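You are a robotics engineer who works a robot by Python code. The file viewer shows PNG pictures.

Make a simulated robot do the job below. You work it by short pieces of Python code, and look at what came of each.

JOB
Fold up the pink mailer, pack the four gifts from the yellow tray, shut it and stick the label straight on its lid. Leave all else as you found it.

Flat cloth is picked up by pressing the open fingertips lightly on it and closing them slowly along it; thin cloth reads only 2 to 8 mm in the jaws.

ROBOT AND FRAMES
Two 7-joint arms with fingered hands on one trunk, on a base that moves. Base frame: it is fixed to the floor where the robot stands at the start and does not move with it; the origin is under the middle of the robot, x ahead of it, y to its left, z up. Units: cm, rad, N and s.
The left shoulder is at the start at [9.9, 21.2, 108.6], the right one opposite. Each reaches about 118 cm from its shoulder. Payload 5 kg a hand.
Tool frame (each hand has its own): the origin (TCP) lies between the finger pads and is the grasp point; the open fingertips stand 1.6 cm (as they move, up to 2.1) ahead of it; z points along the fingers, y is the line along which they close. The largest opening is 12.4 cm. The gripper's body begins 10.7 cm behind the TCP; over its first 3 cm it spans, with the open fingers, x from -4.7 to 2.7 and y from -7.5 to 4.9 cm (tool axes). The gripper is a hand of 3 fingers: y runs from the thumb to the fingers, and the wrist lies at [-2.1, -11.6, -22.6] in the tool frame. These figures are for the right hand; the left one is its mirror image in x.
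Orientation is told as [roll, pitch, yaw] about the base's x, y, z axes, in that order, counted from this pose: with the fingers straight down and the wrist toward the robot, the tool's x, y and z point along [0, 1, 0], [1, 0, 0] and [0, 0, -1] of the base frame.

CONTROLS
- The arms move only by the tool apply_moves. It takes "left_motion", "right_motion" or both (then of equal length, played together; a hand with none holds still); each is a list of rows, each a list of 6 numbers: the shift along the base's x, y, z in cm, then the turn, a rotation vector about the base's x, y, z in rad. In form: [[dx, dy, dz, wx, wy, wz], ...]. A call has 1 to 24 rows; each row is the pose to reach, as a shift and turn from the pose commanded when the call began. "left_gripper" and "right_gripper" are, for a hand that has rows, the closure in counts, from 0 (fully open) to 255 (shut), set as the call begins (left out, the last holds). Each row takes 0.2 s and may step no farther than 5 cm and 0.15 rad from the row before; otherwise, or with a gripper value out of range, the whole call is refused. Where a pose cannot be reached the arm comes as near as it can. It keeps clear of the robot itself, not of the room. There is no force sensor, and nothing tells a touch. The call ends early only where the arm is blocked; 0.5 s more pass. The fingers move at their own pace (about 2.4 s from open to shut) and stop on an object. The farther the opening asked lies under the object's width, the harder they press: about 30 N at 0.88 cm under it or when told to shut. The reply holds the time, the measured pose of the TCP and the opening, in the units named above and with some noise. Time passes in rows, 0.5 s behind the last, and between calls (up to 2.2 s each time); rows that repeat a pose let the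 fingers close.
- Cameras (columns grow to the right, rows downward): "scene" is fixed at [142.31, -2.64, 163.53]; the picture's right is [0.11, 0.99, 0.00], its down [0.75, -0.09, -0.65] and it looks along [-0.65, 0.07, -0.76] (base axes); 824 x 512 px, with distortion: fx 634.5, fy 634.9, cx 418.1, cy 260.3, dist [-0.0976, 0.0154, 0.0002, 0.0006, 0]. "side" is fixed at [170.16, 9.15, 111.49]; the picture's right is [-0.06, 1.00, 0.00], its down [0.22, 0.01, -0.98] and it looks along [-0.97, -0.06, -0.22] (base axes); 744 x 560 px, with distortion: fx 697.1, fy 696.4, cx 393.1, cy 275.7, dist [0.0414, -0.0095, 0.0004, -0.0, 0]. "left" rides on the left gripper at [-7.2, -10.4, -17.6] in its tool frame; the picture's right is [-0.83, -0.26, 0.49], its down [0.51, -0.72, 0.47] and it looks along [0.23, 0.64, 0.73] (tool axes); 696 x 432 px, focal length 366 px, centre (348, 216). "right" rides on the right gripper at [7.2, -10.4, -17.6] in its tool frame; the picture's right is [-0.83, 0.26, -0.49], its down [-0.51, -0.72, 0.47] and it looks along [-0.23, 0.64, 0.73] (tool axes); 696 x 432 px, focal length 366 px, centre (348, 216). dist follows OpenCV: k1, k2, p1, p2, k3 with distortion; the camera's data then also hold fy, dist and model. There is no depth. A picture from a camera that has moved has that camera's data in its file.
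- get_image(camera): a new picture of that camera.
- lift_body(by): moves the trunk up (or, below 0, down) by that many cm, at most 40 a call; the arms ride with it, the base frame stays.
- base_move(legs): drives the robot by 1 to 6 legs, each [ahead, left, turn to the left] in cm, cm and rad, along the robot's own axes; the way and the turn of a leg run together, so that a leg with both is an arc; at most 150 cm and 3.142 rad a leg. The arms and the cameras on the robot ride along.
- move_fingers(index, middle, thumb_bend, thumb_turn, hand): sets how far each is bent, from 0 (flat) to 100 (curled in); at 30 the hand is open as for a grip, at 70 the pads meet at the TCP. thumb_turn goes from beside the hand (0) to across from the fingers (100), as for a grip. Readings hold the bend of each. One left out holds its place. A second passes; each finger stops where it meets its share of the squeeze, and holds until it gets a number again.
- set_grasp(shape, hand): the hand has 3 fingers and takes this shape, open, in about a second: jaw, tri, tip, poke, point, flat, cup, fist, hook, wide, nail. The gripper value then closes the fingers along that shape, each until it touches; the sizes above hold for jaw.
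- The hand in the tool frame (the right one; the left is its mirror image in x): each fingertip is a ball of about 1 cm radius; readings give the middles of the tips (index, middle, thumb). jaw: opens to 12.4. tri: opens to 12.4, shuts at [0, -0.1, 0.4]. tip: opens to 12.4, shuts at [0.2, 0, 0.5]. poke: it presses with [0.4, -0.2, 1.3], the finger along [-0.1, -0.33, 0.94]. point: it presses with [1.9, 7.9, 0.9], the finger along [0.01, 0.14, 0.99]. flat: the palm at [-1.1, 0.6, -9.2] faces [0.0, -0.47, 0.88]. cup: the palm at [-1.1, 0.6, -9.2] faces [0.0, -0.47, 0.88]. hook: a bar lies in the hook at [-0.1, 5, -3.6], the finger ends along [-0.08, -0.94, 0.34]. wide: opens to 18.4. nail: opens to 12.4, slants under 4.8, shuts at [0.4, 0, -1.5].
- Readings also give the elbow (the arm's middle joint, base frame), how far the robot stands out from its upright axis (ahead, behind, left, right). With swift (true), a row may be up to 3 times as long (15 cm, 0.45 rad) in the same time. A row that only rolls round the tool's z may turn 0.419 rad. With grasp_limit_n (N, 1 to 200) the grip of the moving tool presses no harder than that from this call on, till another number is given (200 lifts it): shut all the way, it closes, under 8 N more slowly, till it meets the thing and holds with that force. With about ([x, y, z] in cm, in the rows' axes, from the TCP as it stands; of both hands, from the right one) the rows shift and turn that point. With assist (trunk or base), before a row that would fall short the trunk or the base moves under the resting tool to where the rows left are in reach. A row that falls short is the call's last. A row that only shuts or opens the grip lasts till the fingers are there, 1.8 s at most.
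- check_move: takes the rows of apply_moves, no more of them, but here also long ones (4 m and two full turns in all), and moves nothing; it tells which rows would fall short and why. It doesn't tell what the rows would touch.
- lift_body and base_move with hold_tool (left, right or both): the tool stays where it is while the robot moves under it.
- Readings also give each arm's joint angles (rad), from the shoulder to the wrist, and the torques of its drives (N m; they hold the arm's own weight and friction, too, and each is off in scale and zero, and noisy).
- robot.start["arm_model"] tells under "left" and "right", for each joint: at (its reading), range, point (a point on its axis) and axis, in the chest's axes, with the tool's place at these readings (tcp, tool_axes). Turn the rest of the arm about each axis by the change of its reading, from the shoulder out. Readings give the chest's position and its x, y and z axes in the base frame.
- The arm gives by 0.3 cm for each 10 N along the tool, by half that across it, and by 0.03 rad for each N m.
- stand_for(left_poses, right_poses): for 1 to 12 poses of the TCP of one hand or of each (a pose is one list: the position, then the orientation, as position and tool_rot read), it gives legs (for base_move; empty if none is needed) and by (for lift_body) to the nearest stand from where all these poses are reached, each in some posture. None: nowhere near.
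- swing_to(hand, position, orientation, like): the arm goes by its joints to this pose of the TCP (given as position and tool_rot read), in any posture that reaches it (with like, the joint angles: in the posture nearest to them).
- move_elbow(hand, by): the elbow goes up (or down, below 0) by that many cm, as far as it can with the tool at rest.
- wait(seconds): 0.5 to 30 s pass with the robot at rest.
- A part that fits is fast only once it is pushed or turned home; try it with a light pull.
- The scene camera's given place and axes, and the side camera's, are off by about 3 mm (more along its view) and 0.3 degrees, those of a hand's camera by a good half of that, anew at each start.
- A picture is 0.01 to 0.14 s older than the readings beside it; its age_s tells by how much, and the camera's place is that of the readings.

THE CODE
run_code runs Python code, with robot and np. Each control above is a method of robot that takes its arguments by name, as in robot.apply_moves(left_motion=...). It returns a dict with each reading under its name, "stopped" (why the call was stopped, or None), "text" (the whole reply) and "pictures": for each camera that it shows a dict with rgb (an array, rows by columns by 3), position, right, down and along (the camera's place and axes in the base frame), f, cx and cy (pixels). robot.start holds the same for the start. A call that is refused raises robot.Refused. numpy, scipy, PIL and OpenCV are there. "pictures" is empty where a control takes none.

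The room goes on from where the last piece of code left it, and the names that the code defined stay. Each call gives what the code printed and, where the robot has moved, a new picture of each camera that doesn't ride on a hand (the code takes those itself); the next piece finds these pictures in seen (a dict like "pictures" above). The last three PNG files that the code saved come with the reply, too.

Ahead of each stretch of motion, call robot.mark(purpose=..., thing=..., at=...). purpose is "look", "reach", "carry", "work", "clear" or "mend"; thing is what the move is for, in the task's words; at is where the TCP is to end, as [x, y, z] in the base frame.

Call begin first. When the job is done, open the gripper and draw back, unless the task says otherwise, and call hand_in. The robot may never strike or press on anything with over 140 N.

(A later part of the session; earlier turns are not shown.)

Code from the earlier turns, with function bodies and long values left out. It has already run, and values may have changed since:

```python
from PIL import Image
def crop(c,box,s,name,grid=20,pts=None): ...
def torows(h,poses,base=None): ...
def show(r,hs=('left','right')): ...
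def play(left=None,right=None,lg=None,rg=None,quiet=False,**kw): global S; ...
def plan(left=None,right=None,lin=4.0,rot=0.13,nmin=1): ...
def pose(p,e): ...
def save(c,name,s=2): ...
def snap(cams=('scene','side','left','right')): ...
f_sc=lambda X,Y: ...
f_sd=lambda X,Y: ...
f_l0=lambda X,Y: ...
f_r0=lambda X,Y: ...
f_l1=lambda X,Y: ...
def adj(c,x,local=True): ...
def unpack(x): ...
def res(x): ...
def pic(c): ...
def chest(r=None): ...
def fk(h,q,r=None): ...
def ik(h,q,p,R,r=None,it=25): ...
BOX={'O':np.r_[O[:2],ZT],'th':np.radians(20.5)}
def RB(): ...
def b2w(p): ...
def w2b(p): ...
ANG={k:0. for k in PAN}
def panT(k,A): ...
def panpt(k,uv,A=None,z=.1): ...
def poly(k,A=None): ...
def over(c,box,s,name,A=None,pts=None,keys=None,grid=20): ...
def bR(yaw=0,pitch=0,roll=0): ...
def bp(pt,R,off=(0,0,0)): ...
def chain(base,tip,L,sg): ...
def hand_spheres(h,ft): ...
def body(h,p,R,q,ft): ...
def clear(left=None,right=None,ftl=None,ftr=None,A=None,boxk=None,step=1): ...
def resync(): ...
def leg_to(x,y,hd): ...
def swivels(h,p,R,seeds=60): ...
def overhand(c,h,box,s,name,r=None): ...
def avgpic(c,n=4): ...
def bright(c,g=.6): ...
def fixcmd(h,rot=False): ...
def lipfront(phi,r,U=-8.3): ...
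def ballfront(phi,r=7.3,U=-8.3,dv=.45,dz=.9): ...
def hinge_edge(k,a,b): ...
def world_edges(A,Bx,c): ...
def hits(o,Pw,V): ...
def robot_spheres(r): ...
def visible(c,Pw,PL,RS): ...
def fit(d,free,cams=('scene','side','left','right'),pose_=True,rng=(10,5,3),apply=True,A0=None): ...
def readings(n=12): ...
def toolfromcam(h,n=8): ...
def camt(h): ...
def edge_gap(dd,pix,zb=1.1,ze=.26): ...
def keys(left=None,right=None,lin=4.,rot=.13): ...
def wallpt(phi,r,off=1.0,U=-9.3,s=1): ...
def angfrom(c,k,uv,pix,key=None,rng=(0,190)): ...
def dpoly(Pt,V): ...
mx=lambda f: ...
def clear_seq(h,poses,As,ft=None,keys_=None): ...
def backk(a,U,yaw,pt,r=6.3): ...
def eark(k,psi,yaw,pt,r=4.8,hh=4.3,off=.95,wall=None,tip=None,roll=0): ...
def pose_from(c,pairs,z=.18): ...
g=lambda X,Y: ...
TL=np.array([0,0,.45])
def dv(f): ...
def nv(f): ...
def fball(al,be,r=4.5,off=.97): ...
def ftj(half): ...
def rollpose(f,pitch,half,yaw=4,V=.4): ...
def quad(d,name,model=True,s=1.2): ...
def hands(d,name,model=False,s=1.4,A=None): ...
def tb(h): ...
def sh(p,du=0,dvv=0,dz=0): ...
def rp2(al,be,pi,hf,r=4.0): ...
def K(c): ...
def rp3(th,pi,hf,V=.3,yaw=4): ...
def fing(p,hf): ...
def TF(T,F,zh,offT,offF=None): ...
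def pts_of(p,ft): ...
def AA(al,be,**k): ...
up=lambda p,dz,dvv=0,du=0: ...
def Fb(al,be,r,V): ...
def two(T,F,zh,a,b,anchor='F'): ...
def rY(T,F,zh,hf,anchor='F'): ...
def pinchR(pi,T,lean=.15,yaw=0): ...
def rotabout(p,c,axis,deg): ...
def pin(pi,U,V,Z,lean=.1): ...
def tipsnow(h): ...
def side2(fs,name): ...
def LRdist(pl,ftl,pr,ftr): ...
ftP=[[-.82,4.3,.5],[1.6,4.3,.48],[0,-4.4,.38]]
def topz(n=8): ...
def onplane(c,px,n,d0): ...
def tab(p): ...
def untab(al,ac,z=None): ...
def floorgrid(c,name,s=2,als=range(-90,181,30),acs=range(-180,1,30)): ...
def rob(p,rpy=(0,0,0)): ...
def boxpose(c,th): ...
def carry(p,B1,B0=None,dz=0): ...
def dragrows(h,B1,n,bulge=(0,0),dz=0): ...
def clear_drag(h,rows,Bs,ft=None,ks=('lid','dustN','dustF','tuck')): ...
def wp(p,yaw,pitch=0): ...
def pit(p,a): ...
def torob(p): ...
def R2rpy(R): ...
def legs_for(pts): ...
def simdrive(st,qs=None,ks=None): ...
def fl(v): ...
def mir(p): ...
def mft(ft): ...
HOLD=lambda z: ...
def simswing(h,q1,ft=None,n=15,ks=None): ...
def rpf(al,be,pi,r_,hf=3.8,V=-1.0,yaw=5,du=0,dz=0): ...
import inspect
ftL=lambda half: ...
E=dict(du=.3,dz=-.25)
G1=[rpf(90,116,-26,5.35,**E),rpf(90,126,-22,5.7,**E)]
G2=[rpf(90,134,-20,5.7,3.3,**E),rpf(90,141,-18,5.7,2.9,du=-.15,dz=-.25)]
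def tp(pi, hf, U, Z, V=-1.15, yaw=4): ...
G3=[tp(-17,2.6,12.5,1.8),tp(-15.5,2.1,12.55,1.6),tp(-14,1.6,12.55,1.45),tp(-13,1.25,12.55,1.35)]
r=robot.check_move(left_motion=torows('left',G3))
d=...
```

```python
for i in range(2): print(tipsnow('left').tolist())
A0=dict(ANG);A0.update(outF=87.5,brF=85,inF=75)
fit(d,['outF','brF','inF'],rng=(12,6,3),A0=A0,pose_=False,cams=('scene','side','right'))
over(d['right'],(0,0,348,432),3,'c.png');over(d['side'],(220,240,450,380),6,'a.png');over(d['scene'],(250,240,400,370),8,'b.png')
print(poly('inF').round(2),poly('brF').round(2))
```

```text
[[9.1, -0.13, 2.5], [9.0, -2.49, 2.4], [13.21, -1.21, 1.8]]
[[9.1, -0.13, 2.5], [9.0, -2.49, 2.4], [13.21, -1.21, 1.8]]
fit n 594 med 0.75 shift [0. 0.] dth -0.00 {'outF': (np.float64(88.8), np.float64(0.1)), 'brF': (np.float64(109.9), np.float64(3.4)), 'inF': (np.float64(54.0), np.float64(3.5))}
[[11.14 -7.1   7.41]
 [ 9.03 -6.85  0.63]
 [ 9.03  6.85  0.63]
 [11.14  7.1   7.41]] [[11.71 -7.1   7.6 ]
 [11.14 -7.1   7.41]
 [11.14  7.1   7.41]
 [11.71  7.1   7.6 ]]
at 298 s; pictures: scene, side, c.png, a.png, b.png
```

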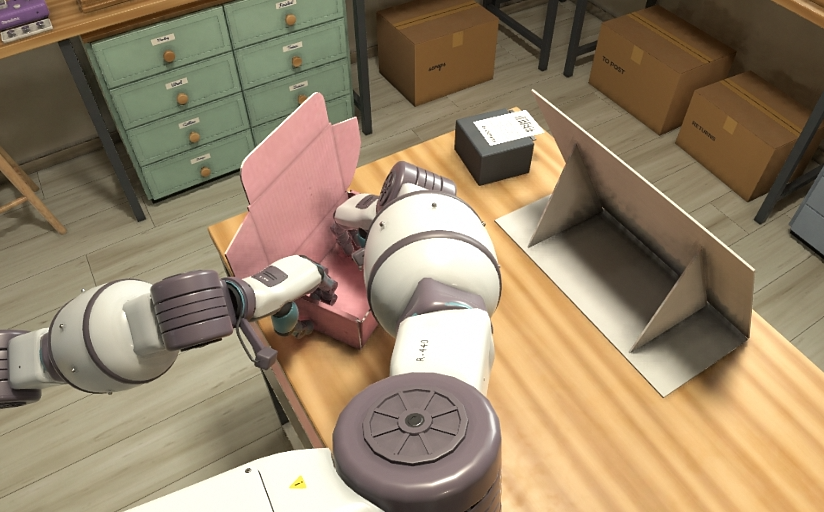

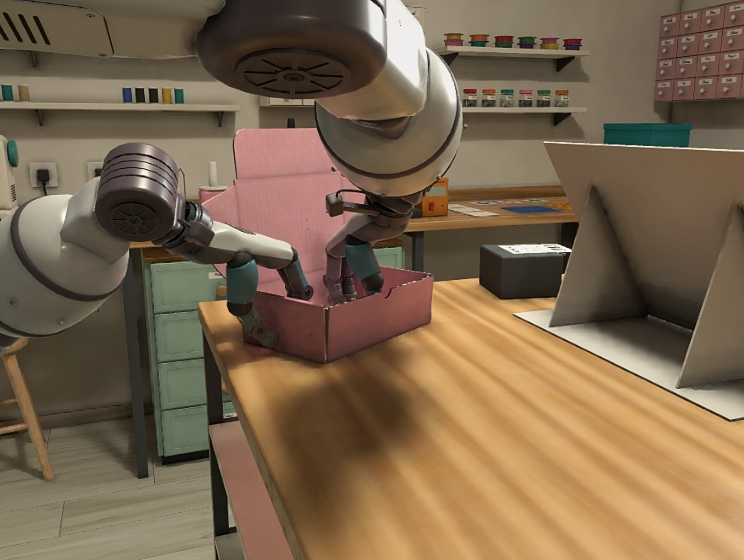

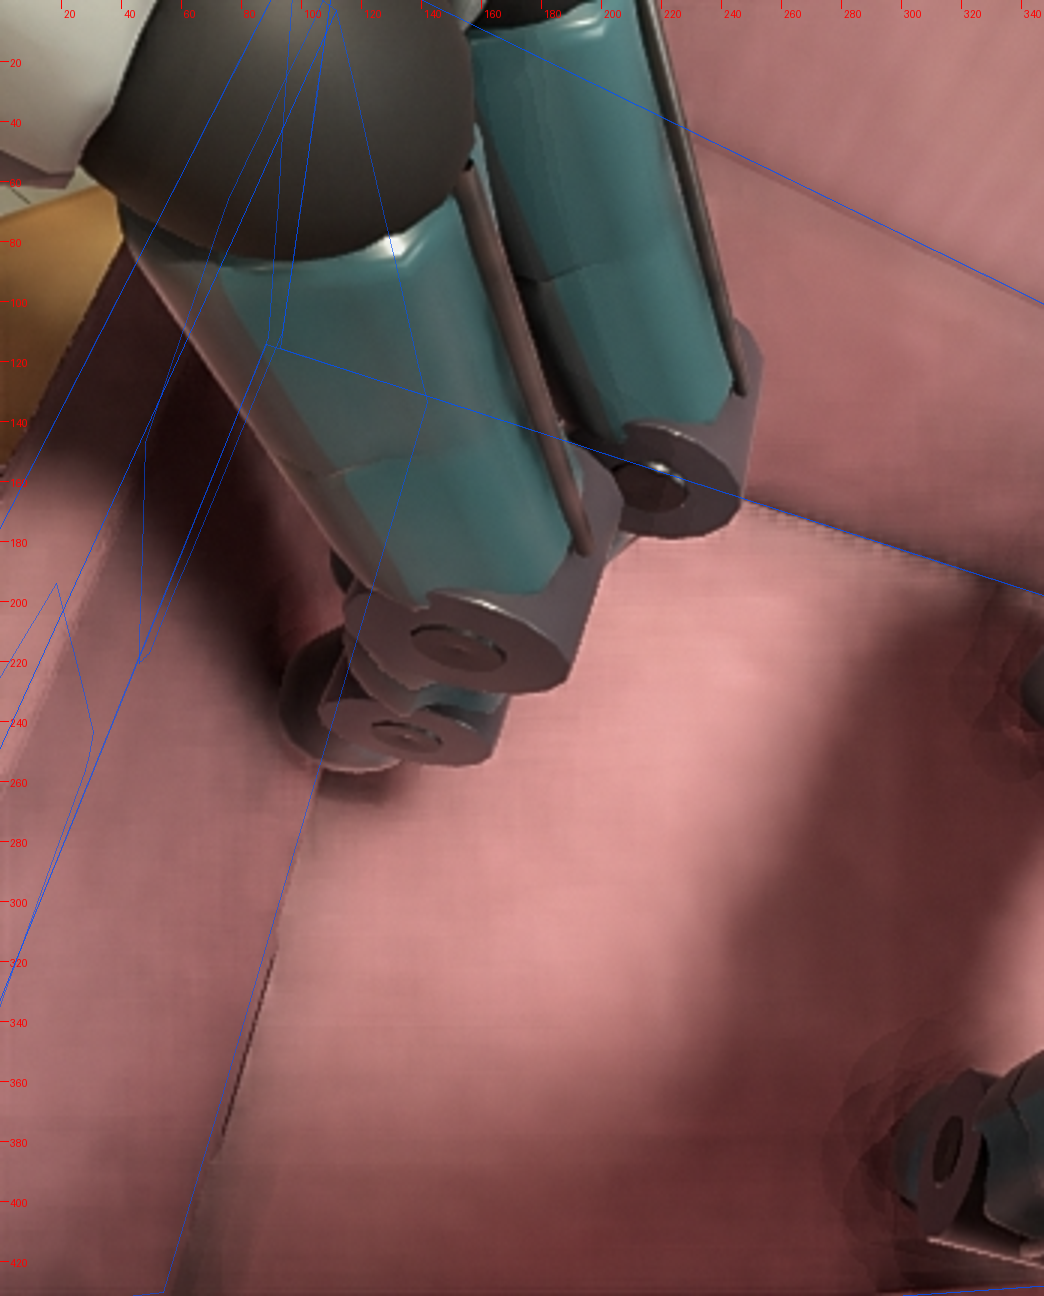

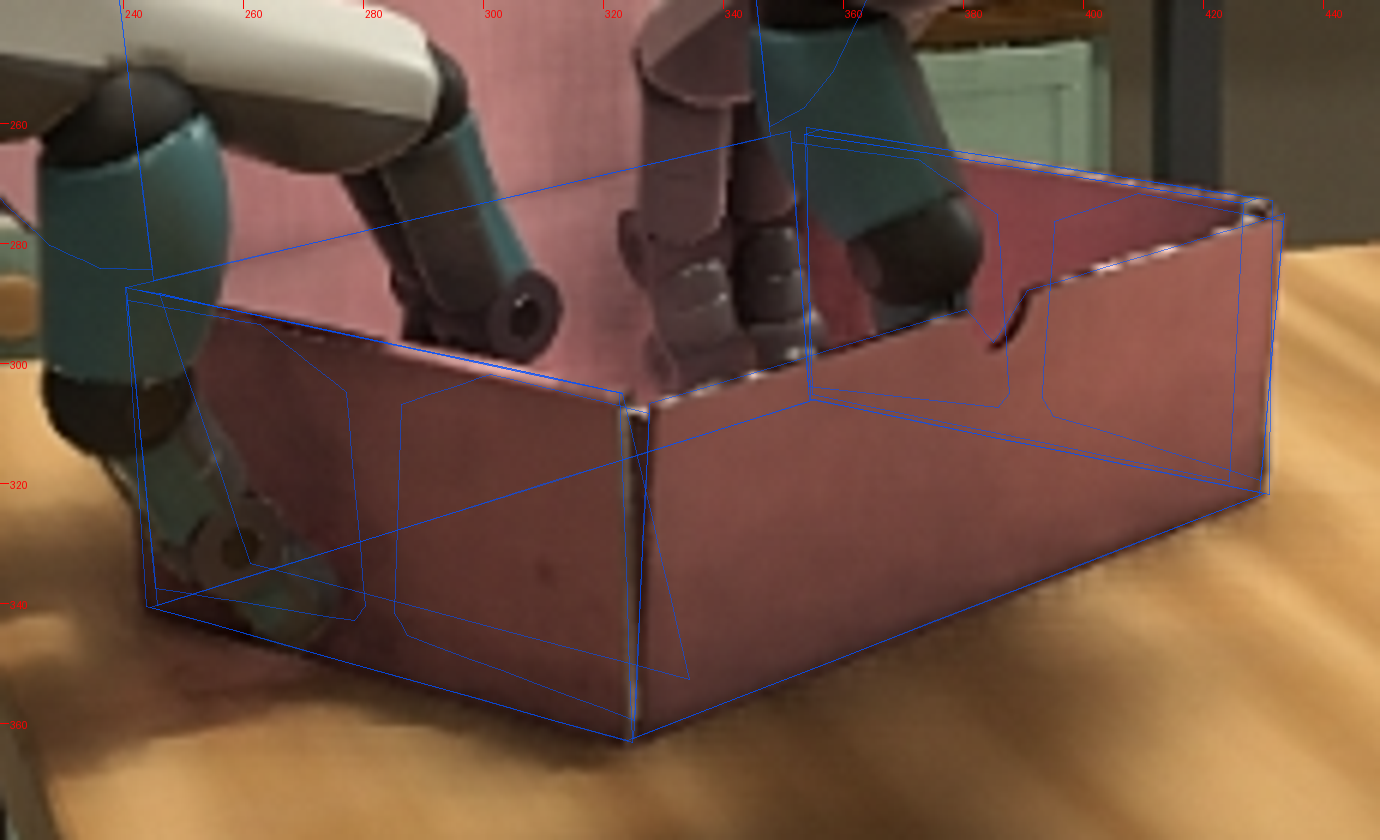

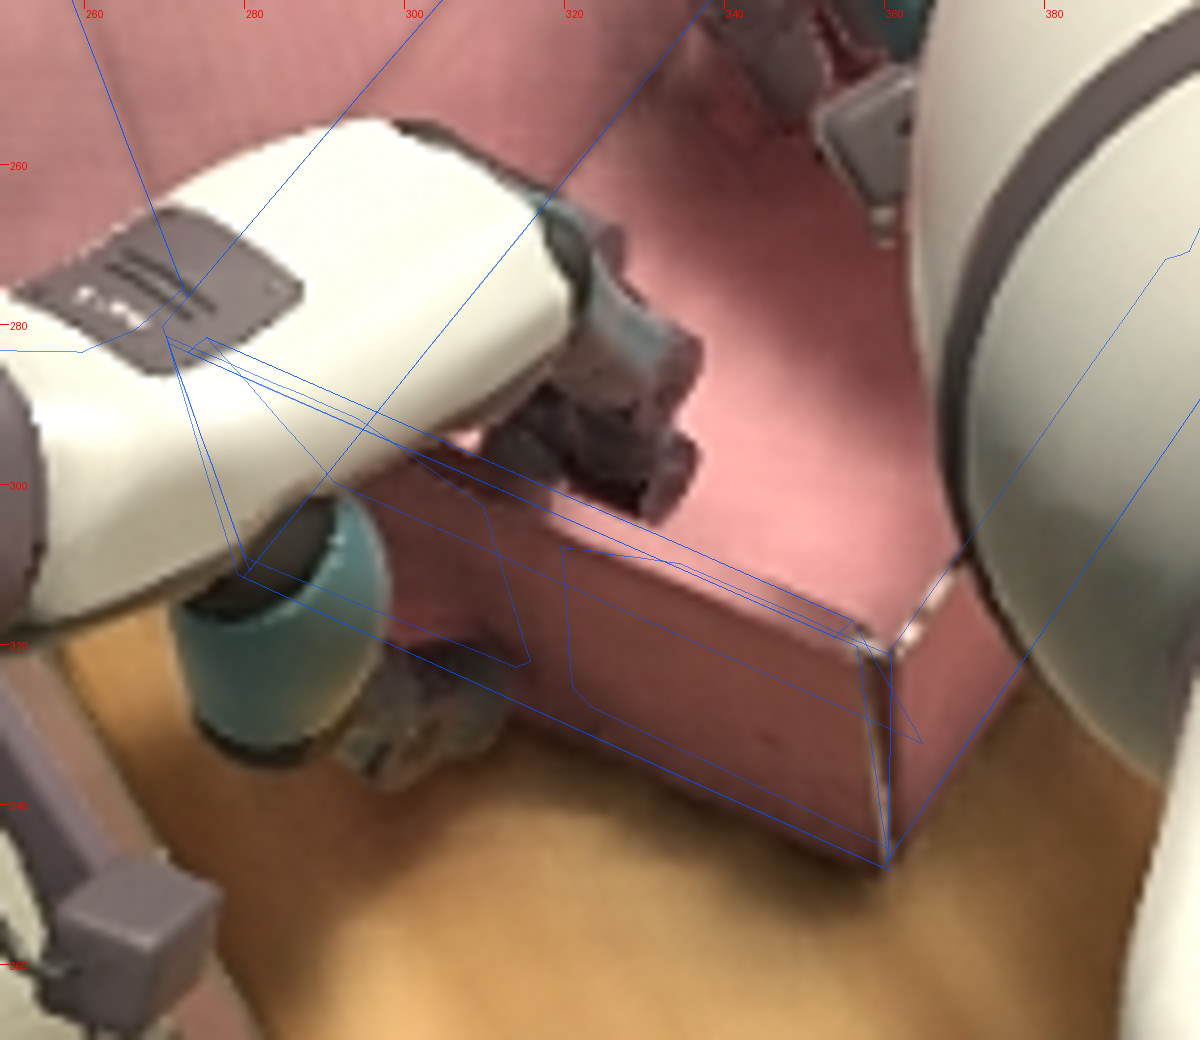

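```python
G4=[tp(-16,1.25,12.7,1.6),tp(-19,1.25,12.8,1.75)]
for p_ in G4: print(np.round(pts_of(p_,ftL(1.25)),2).tolist())
robot.mark(purpose='work',thing='far side wall of the pink mailer',at=[float(x) for x in G4[-1][0]])
play(left=G4+G4[-1:]);print(tb('left'),tb('right'));print(tipsnow('left'))
d=snap()
Image.fromarray(d['left']['rgb']).resize((1392,864)).save('b.png')
Image.fromarray(d['right']['rgb']).resize((1392,864)).save('c.png')
```

```text
[[10.33, -0.13, 2.17], [10.16, -2.58, 2.19], [12.7, -1.15, 1.6]]
[[10.46, -0.13, 2.45], [10.3, -2.58, 2.47], [12.8, -1.15, 1.75]]
left [ 84.14 -11.87  84.53] [-0.01 -0.32  2.48] err [ 0.12 -0.23 -0.1 ] 0.012 w 2.05 [64.0, 65.0, 65.0, 100.0] elb [86.11, -62.15, 80.97]
[[ 9.99 -0.13  2.7 ]
 [10.02 -2.74  2.68]
 [12.85 -1.16  2.  ]] [[-3.91 -4.15  1.37]
 [-6.29 -3.07  1.48]
 [-1.06  5.17  1.52]]
[[10.32 -0.15  3.  ]
 [10.12 -2.7   3.  ]
 [12.93 -1.15  2.4 ]]
at 299 s; pictures: scene, side, b.png, c.png
```

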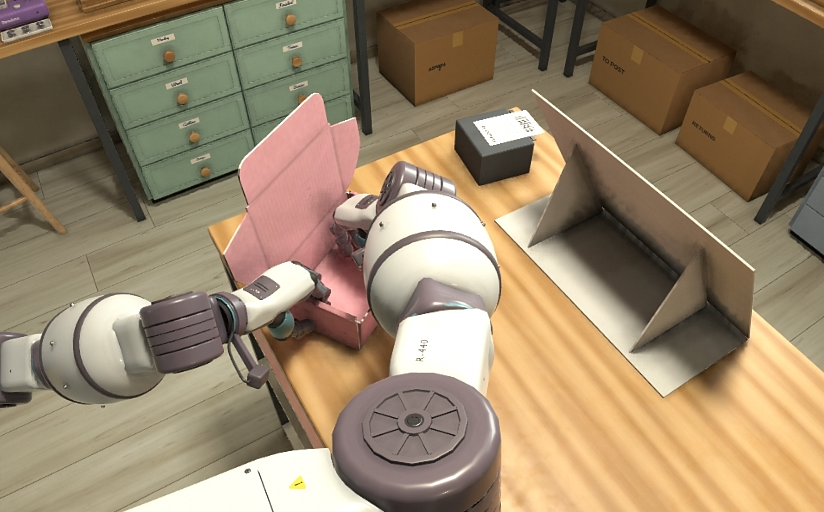

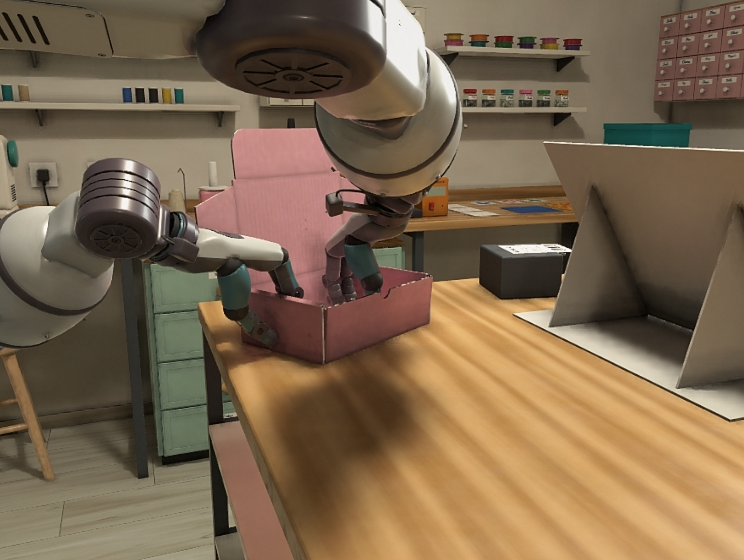

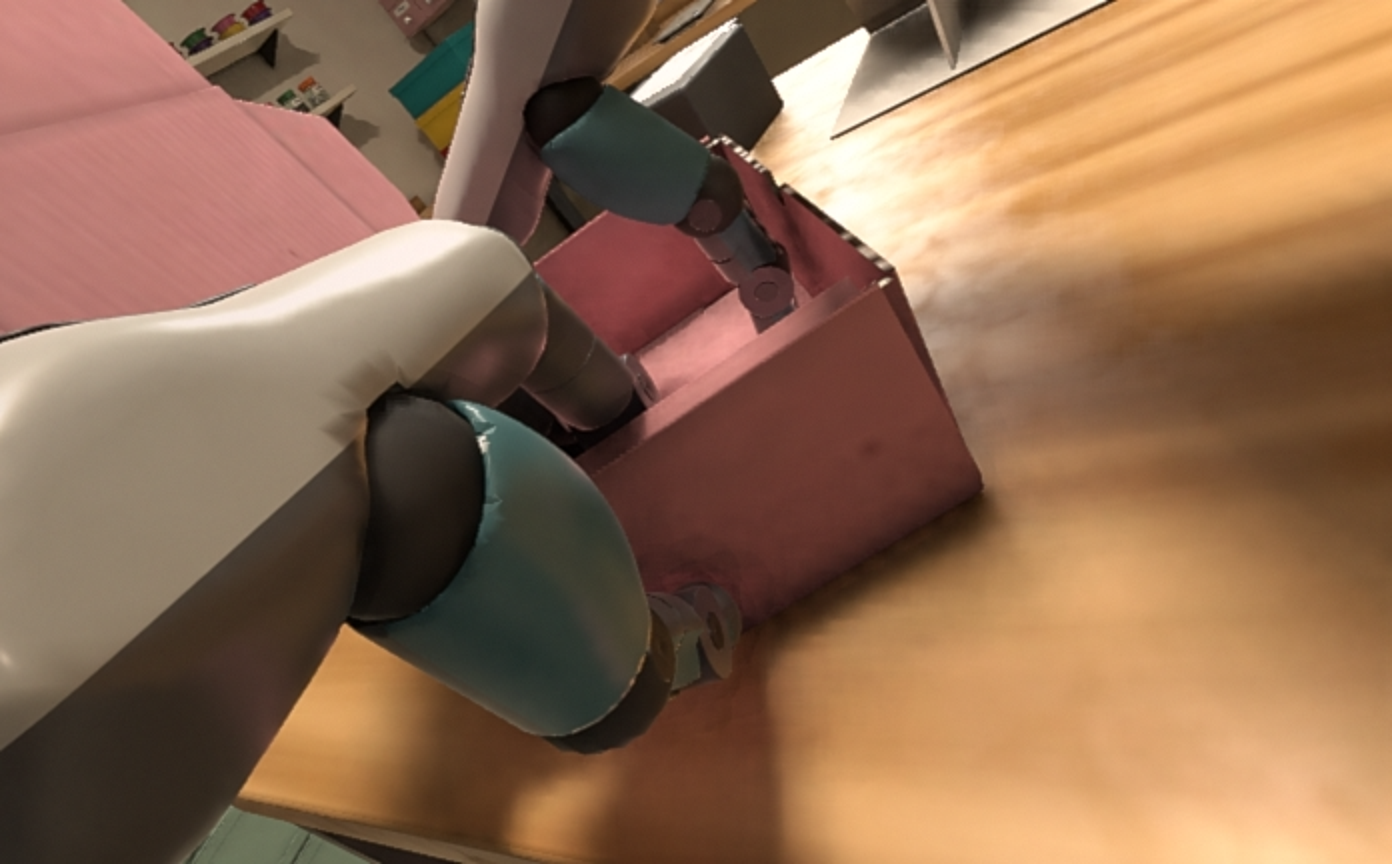

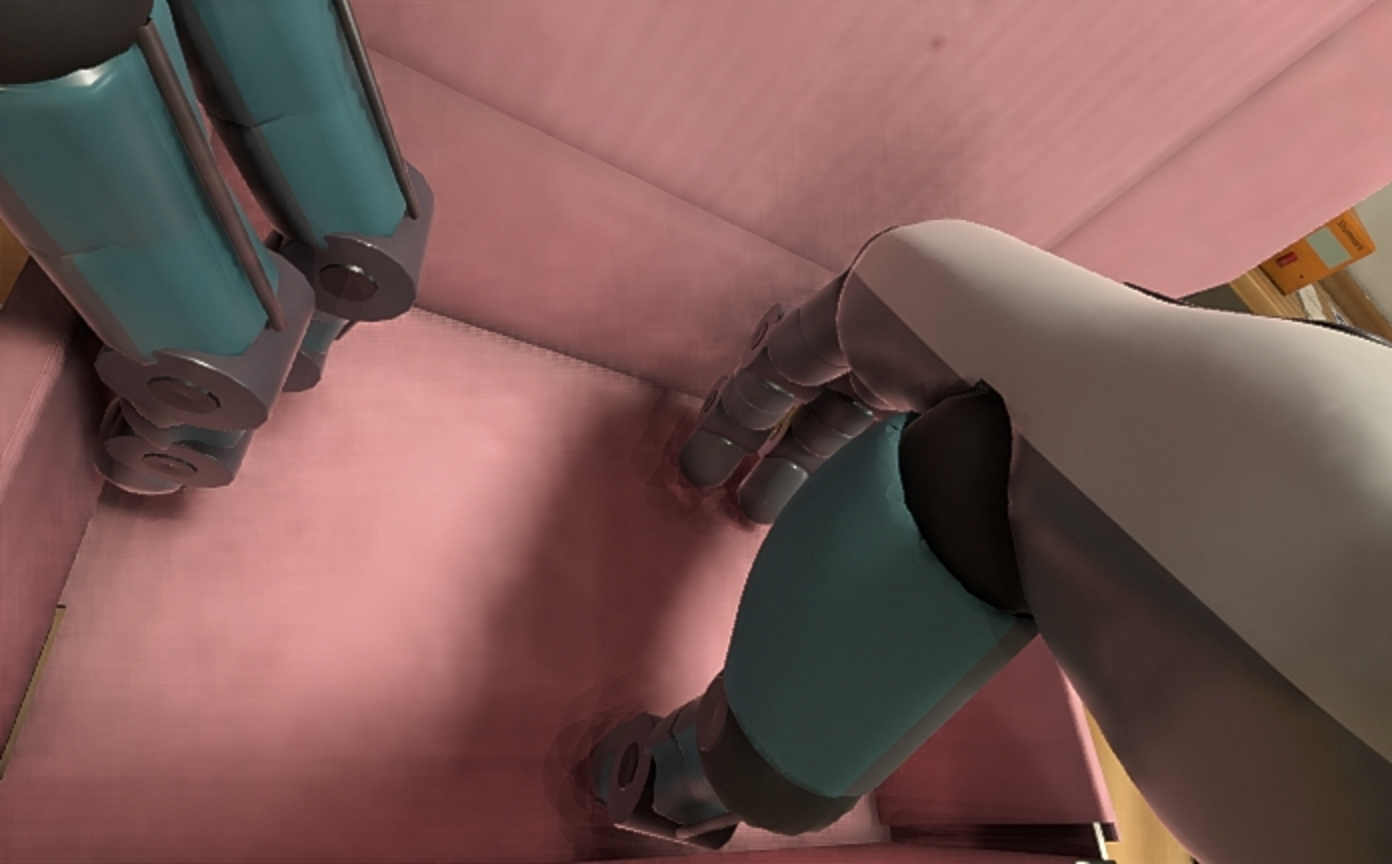

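```python
A0=dict(ANG);A0.update(outF=89,brF=88,inF=92)
fit(d,['outF','front','back','lid'],rng=(6,3),A0=A0,cams=('scene','side','right'))
c=avgpic('right',6) if 'n' in inspect.signature(avgpic).parameters else avgpic('right')
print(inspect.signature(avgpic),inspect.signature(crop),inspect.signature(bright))
crop(c,(0,220,120,432),6,'c.png')
crop(avgpic('left'),(260,100,520,340),5,'b.png')
over(avgpic('side'),(220,260,360,380),9,'a.png')
print(tipsnow('left'))
```

```text
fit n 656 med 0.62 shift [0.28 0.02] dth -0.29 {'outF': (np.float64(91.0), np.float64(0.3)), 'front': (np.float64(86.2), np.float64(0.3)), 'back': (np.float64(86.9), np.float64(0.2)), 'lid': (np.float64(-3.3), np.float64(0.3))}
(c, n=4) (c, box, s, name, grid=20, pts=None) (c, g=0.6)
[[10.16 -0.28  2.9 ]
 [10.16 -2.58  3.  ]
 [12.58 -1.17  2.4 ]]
at 299 s; pictures: scene, side, c.png, b.png, a.png
```

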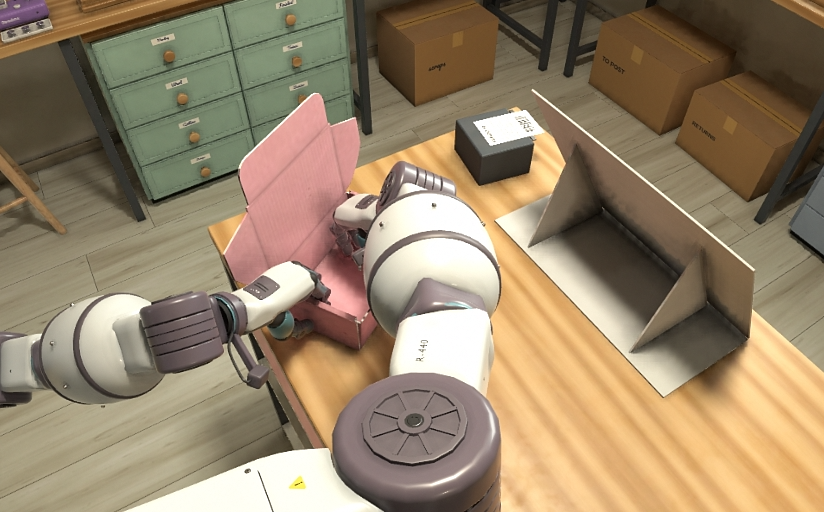

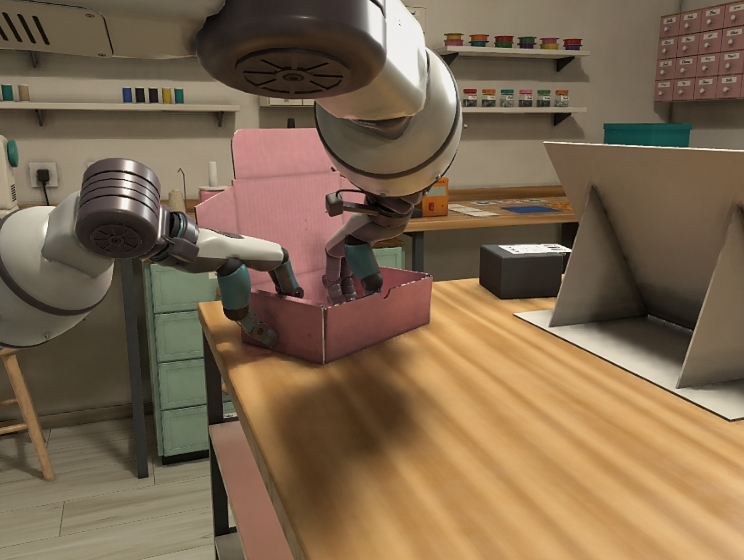

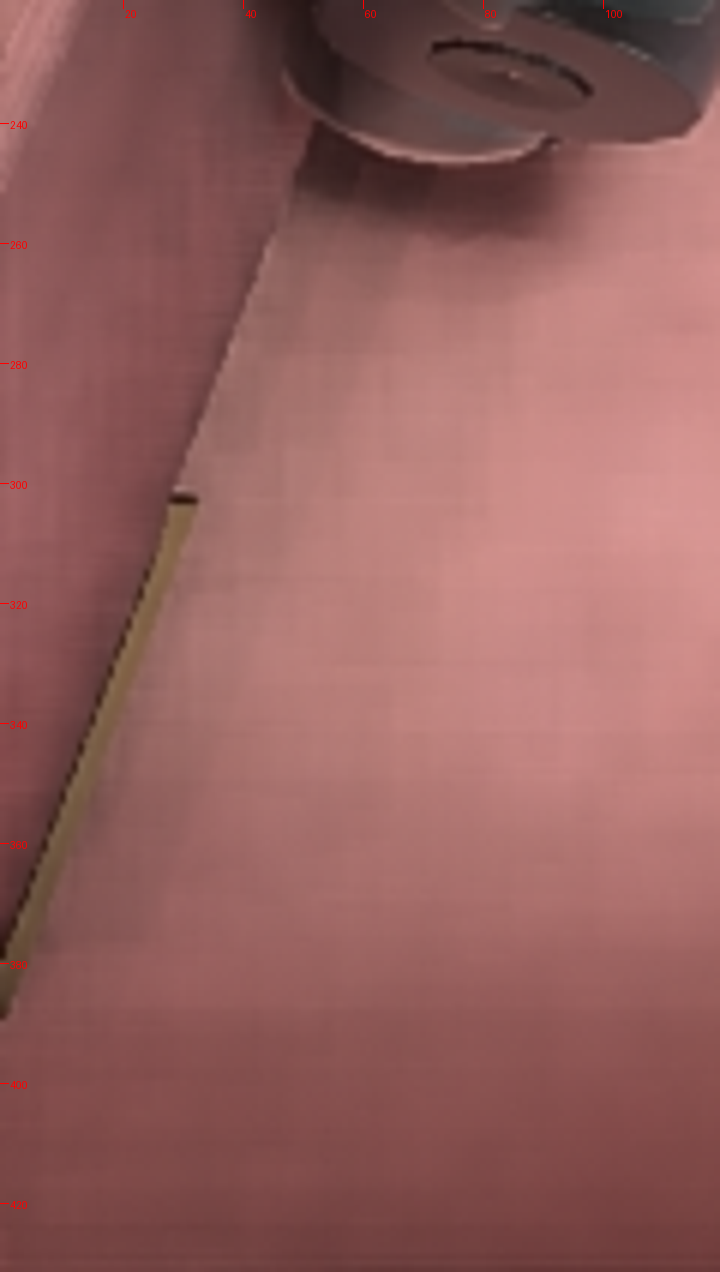

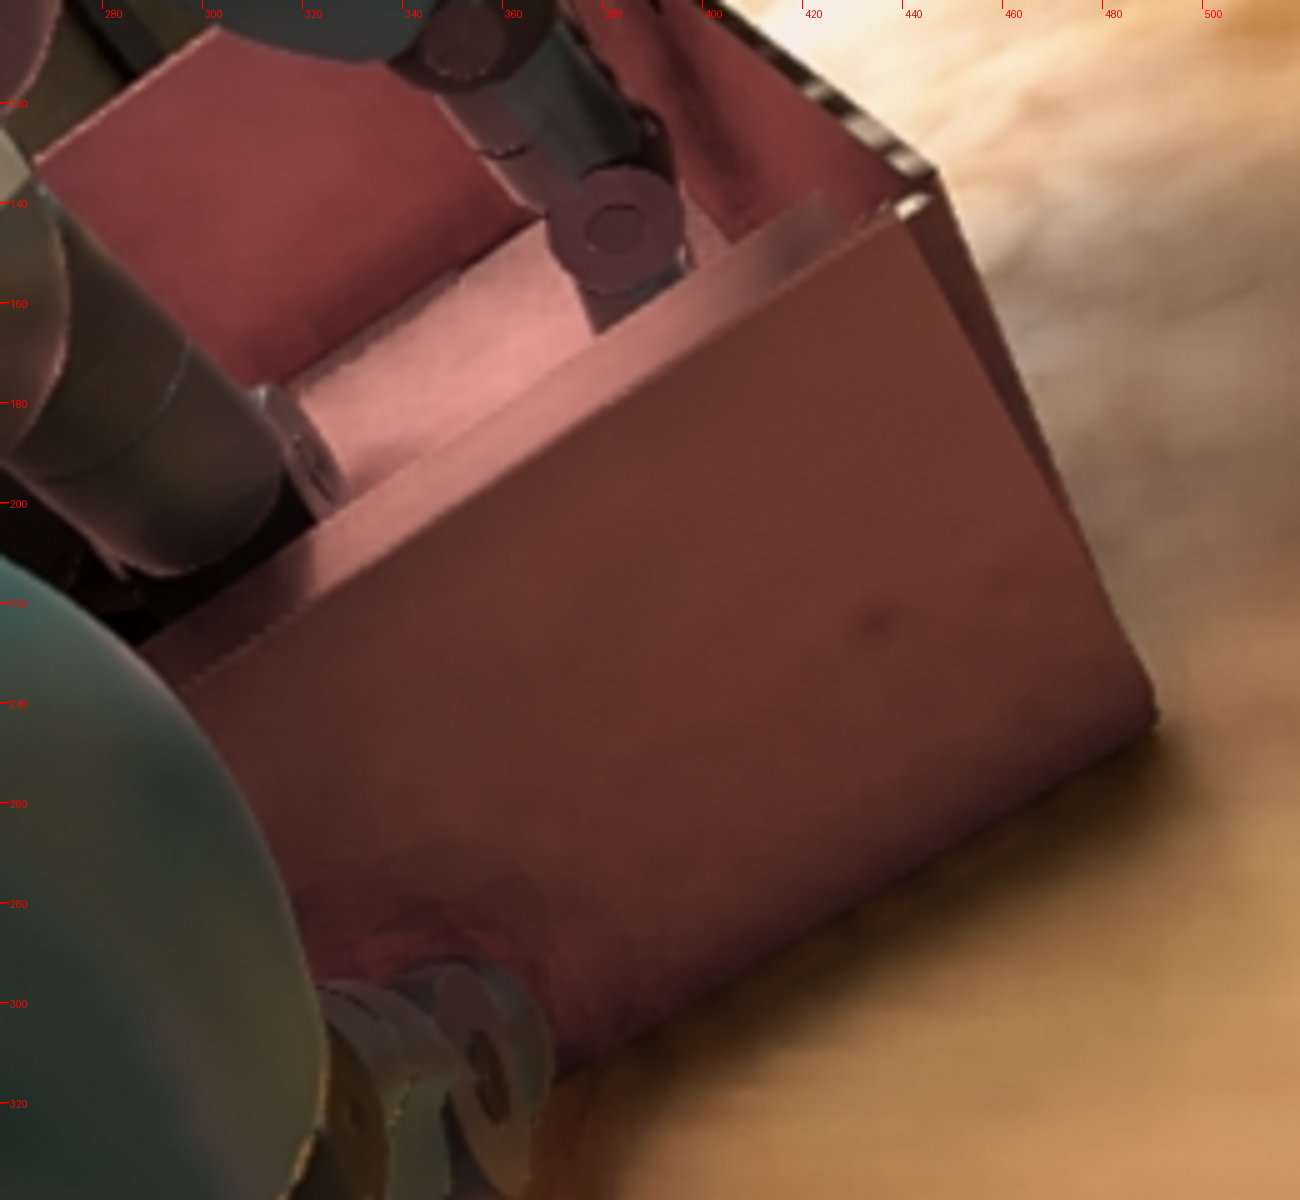

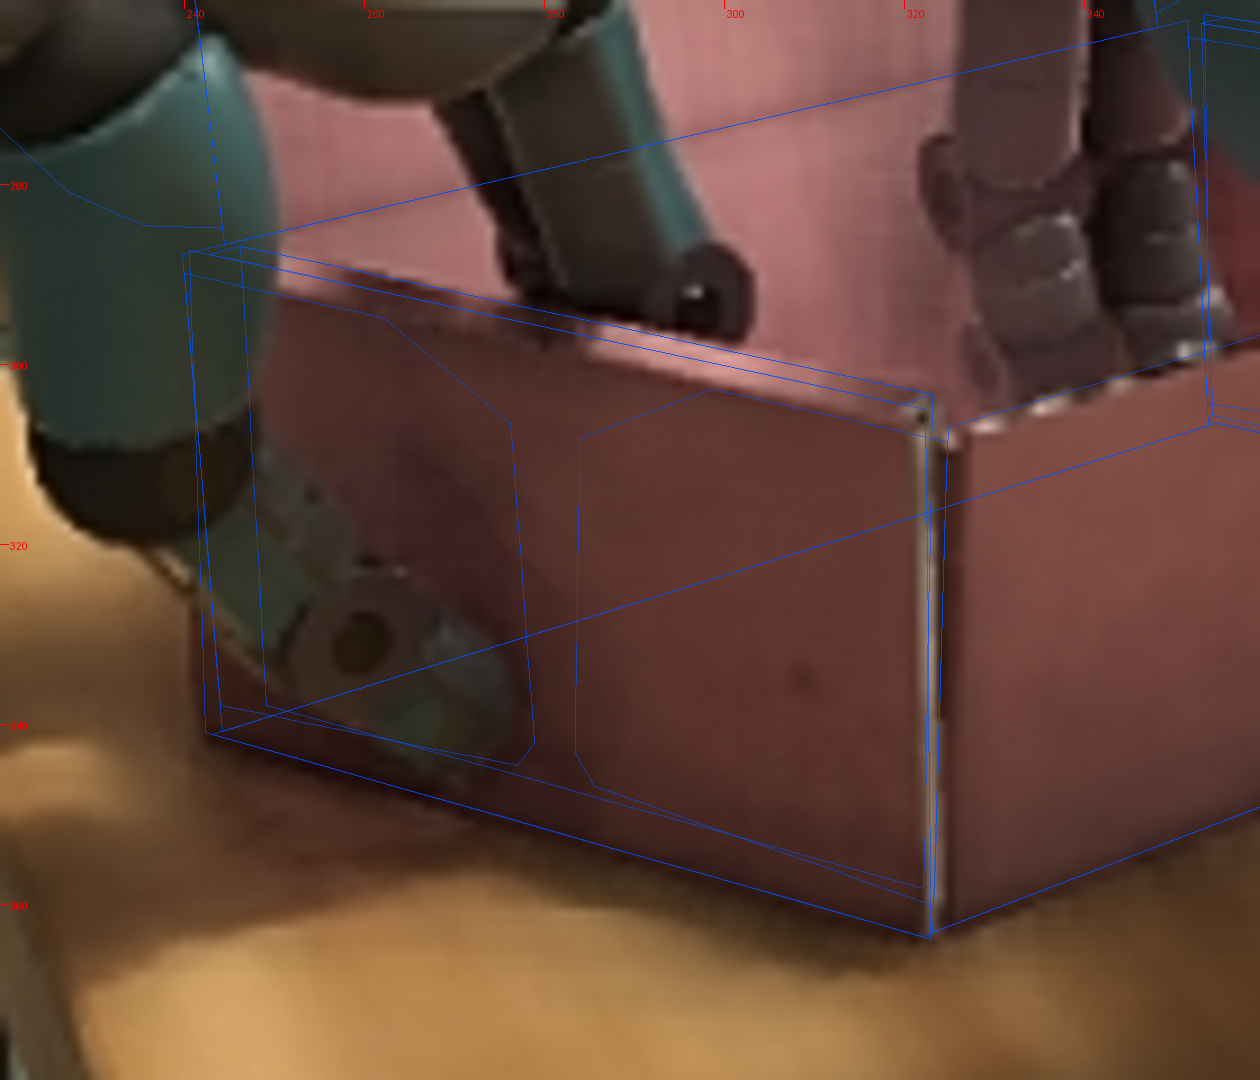

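```python
ANG.update(outF=89,brF=72,inF=108)
print(ftP)
ftPR=mft(ftP)
def prs(z,U=10.85,V=4.9,yaw=-26,pi=9): return mir(bp((-U,V,z),bR(yaw,pi),ftP[2]))
print(np.round(pts_of(prs(8.75),ftPR),2))
H1=mir(bp((2.4,1.2,5.5),bR(-62,1,4),TL));H2=mir(bp((-1.5,2.2,10.0),bR(-48,4,2),TL))
Wp=[H1,H2,prs(10.6,U=9.8),prs(9.6)]
pl=plan(right=Wp,lin=3.0,rot=.12);print(len(pl['right']))
for p_ in pl['right']: print(np.round(pts_of(p_,ftPR),1).tolist())
clear(right=pl['right']+[prs(7.6)],ftr=ftPR,boxk=['lid','dustF','back','front','brF','brN'])
print(robot.check_move(right_motion=torows('right',pl['right']+[prs(7.6)]))['text'][:200])
```

```text
[[-0.82, 4.3, 0.5], [1.6, 4.3, 0.48], [0, -4.4, 0.38]]
[[ 3.5   0.4   7.27]
 [ 2.44  2.58  7.29]
 [10.85  4.9   8.75]]
8
[[-3.8, -3.2, 3.1], [-6.0, -2.2, 3.3], [-0.9, 5.0, 3.4]]
[[-3.4, -2.8, 5.7], [-5.5, -1.7, 5.9], [0.1, 5.1, 6.1]]
[[-2.1, -2.2, 7.7], [-4.1, -0.8, 7.8], [2.3, 5.3, 8.2]]
[[-0.8, -1.5, 9.6], [-2.6, 0.1, 9.7], [4.4, 5.5, 10.4]]
[[0.1, -1.0, 9.5], [-1.5, 0.8, 9.6], [6.0, 5.3, 10.4]]
[[1.0, -0.5, 9.3], [-0.4, 1.5, 9.4], [7.6, 5.2, 10.5]]
[[2.0, 0.1, 9.2], [0.8, 2.2, 9.2], [9.1, 5.0, 10.6]]
[[3.5, 0.4, 8.1], [2.4, 2.6, 8.1], [10.8, 4.9, 9.6]]
right q [ 2.5   0.5  -2.38  1.77  1.59 -0.51  0.56] elbow [127.46  -1.82 138.03]
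{'r:table': (2.1, 'index', 0), 'r:lid': (2.0, 'middle', 0), 'r:back': (2.0, 'middle', 0), 'r:front': (1.2, 'thumb', 0), 'r:brF': (-0.7, 'thumb', 8), 'r:brN': (3.1, 'middle', 0), 'L-R': (1.7, 'index', 'thumb', 8)}
every row is in reach
right fingertips at the last pose, as now bent (base frame): [[77.9, -5.9, 88.2], [78.3, -3.4, 88.1], [87.5, -6.5, 89.8]]
at 299 s; pictures: scene, side
```

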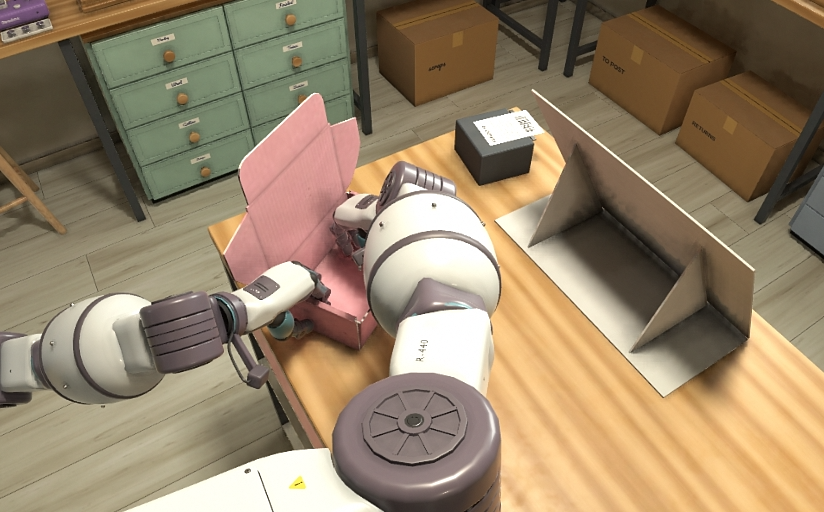

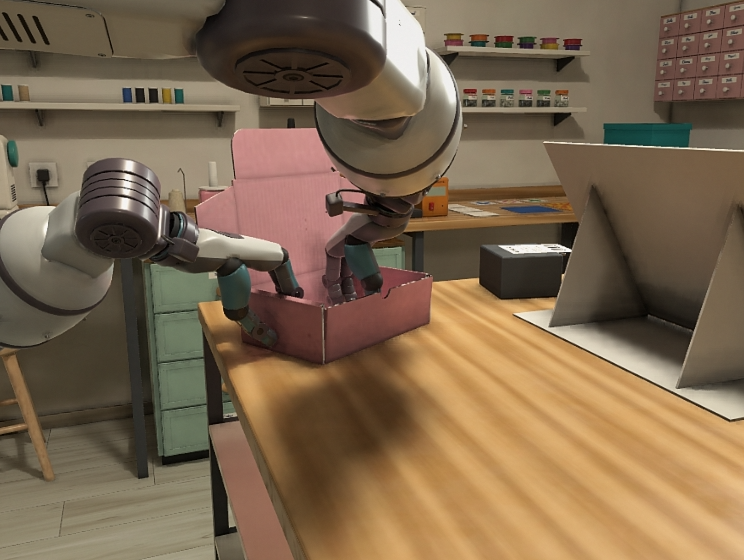

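```python
robot.mark(purpose='reach',thing='top of the far side wall',at=[float(x) for x in Wp[-1][0]])
play(**pl,rg=120);print(tb('left'),tb('right'))
d=snap()
fit(d,['outF','front','back','lid'],rng=(10,5,3),cams=('scene','side','right'))
print(tb('left'),tb('right'))
Image.fromarray(d['left']['rgb']).resize((1392,864)).save('b.png')
over(d['right'],(0,0,696,432),2,'c.png')
over(avgpic('side'),(220,240,380,380),8,'a.png')
```

```text
right [82.6  -5.61 91.31] [0.   0.16 3.  ] err [ 0.06  0.16 -0.08] 0.005 w 6.32 [49.0, 49.0, 50.0, 100.0] elb [131.39, 0.75, 132.79]
[[10.19 -0.05  2.77]
 [10.01 -2.47  2.7 ]
 [12.5  -1.01  2.28]] [[ 3.57  0.59  8.03]
 [ 2.49  2.77  8.05]
 [10.76  4.99  9.48]]
fit n 653 med 0.53 shift [-0.11  0.32] dth -1.23 {'outF': (np.float64(89.8), np.float64(0.3)), 'front': (np.float64(90.8), np.float64(0.6)), 'back': (np.float64(85.2), np.float64(0.2)), 'lid': (np.float64(-1.7), np.float64(0.3))}
[[10.3  -0.15  2.77]
 [10.17 -2.57  2.7 ]
 [12.63 -1.06  2.28]] [[ 3.66  0.35  8.03]
 [ 2.55  2.5   8.05]
 [10.76  4.9   9.48]]
at 302 s; pictures: scene, side, b.png, c.png, a.png
```

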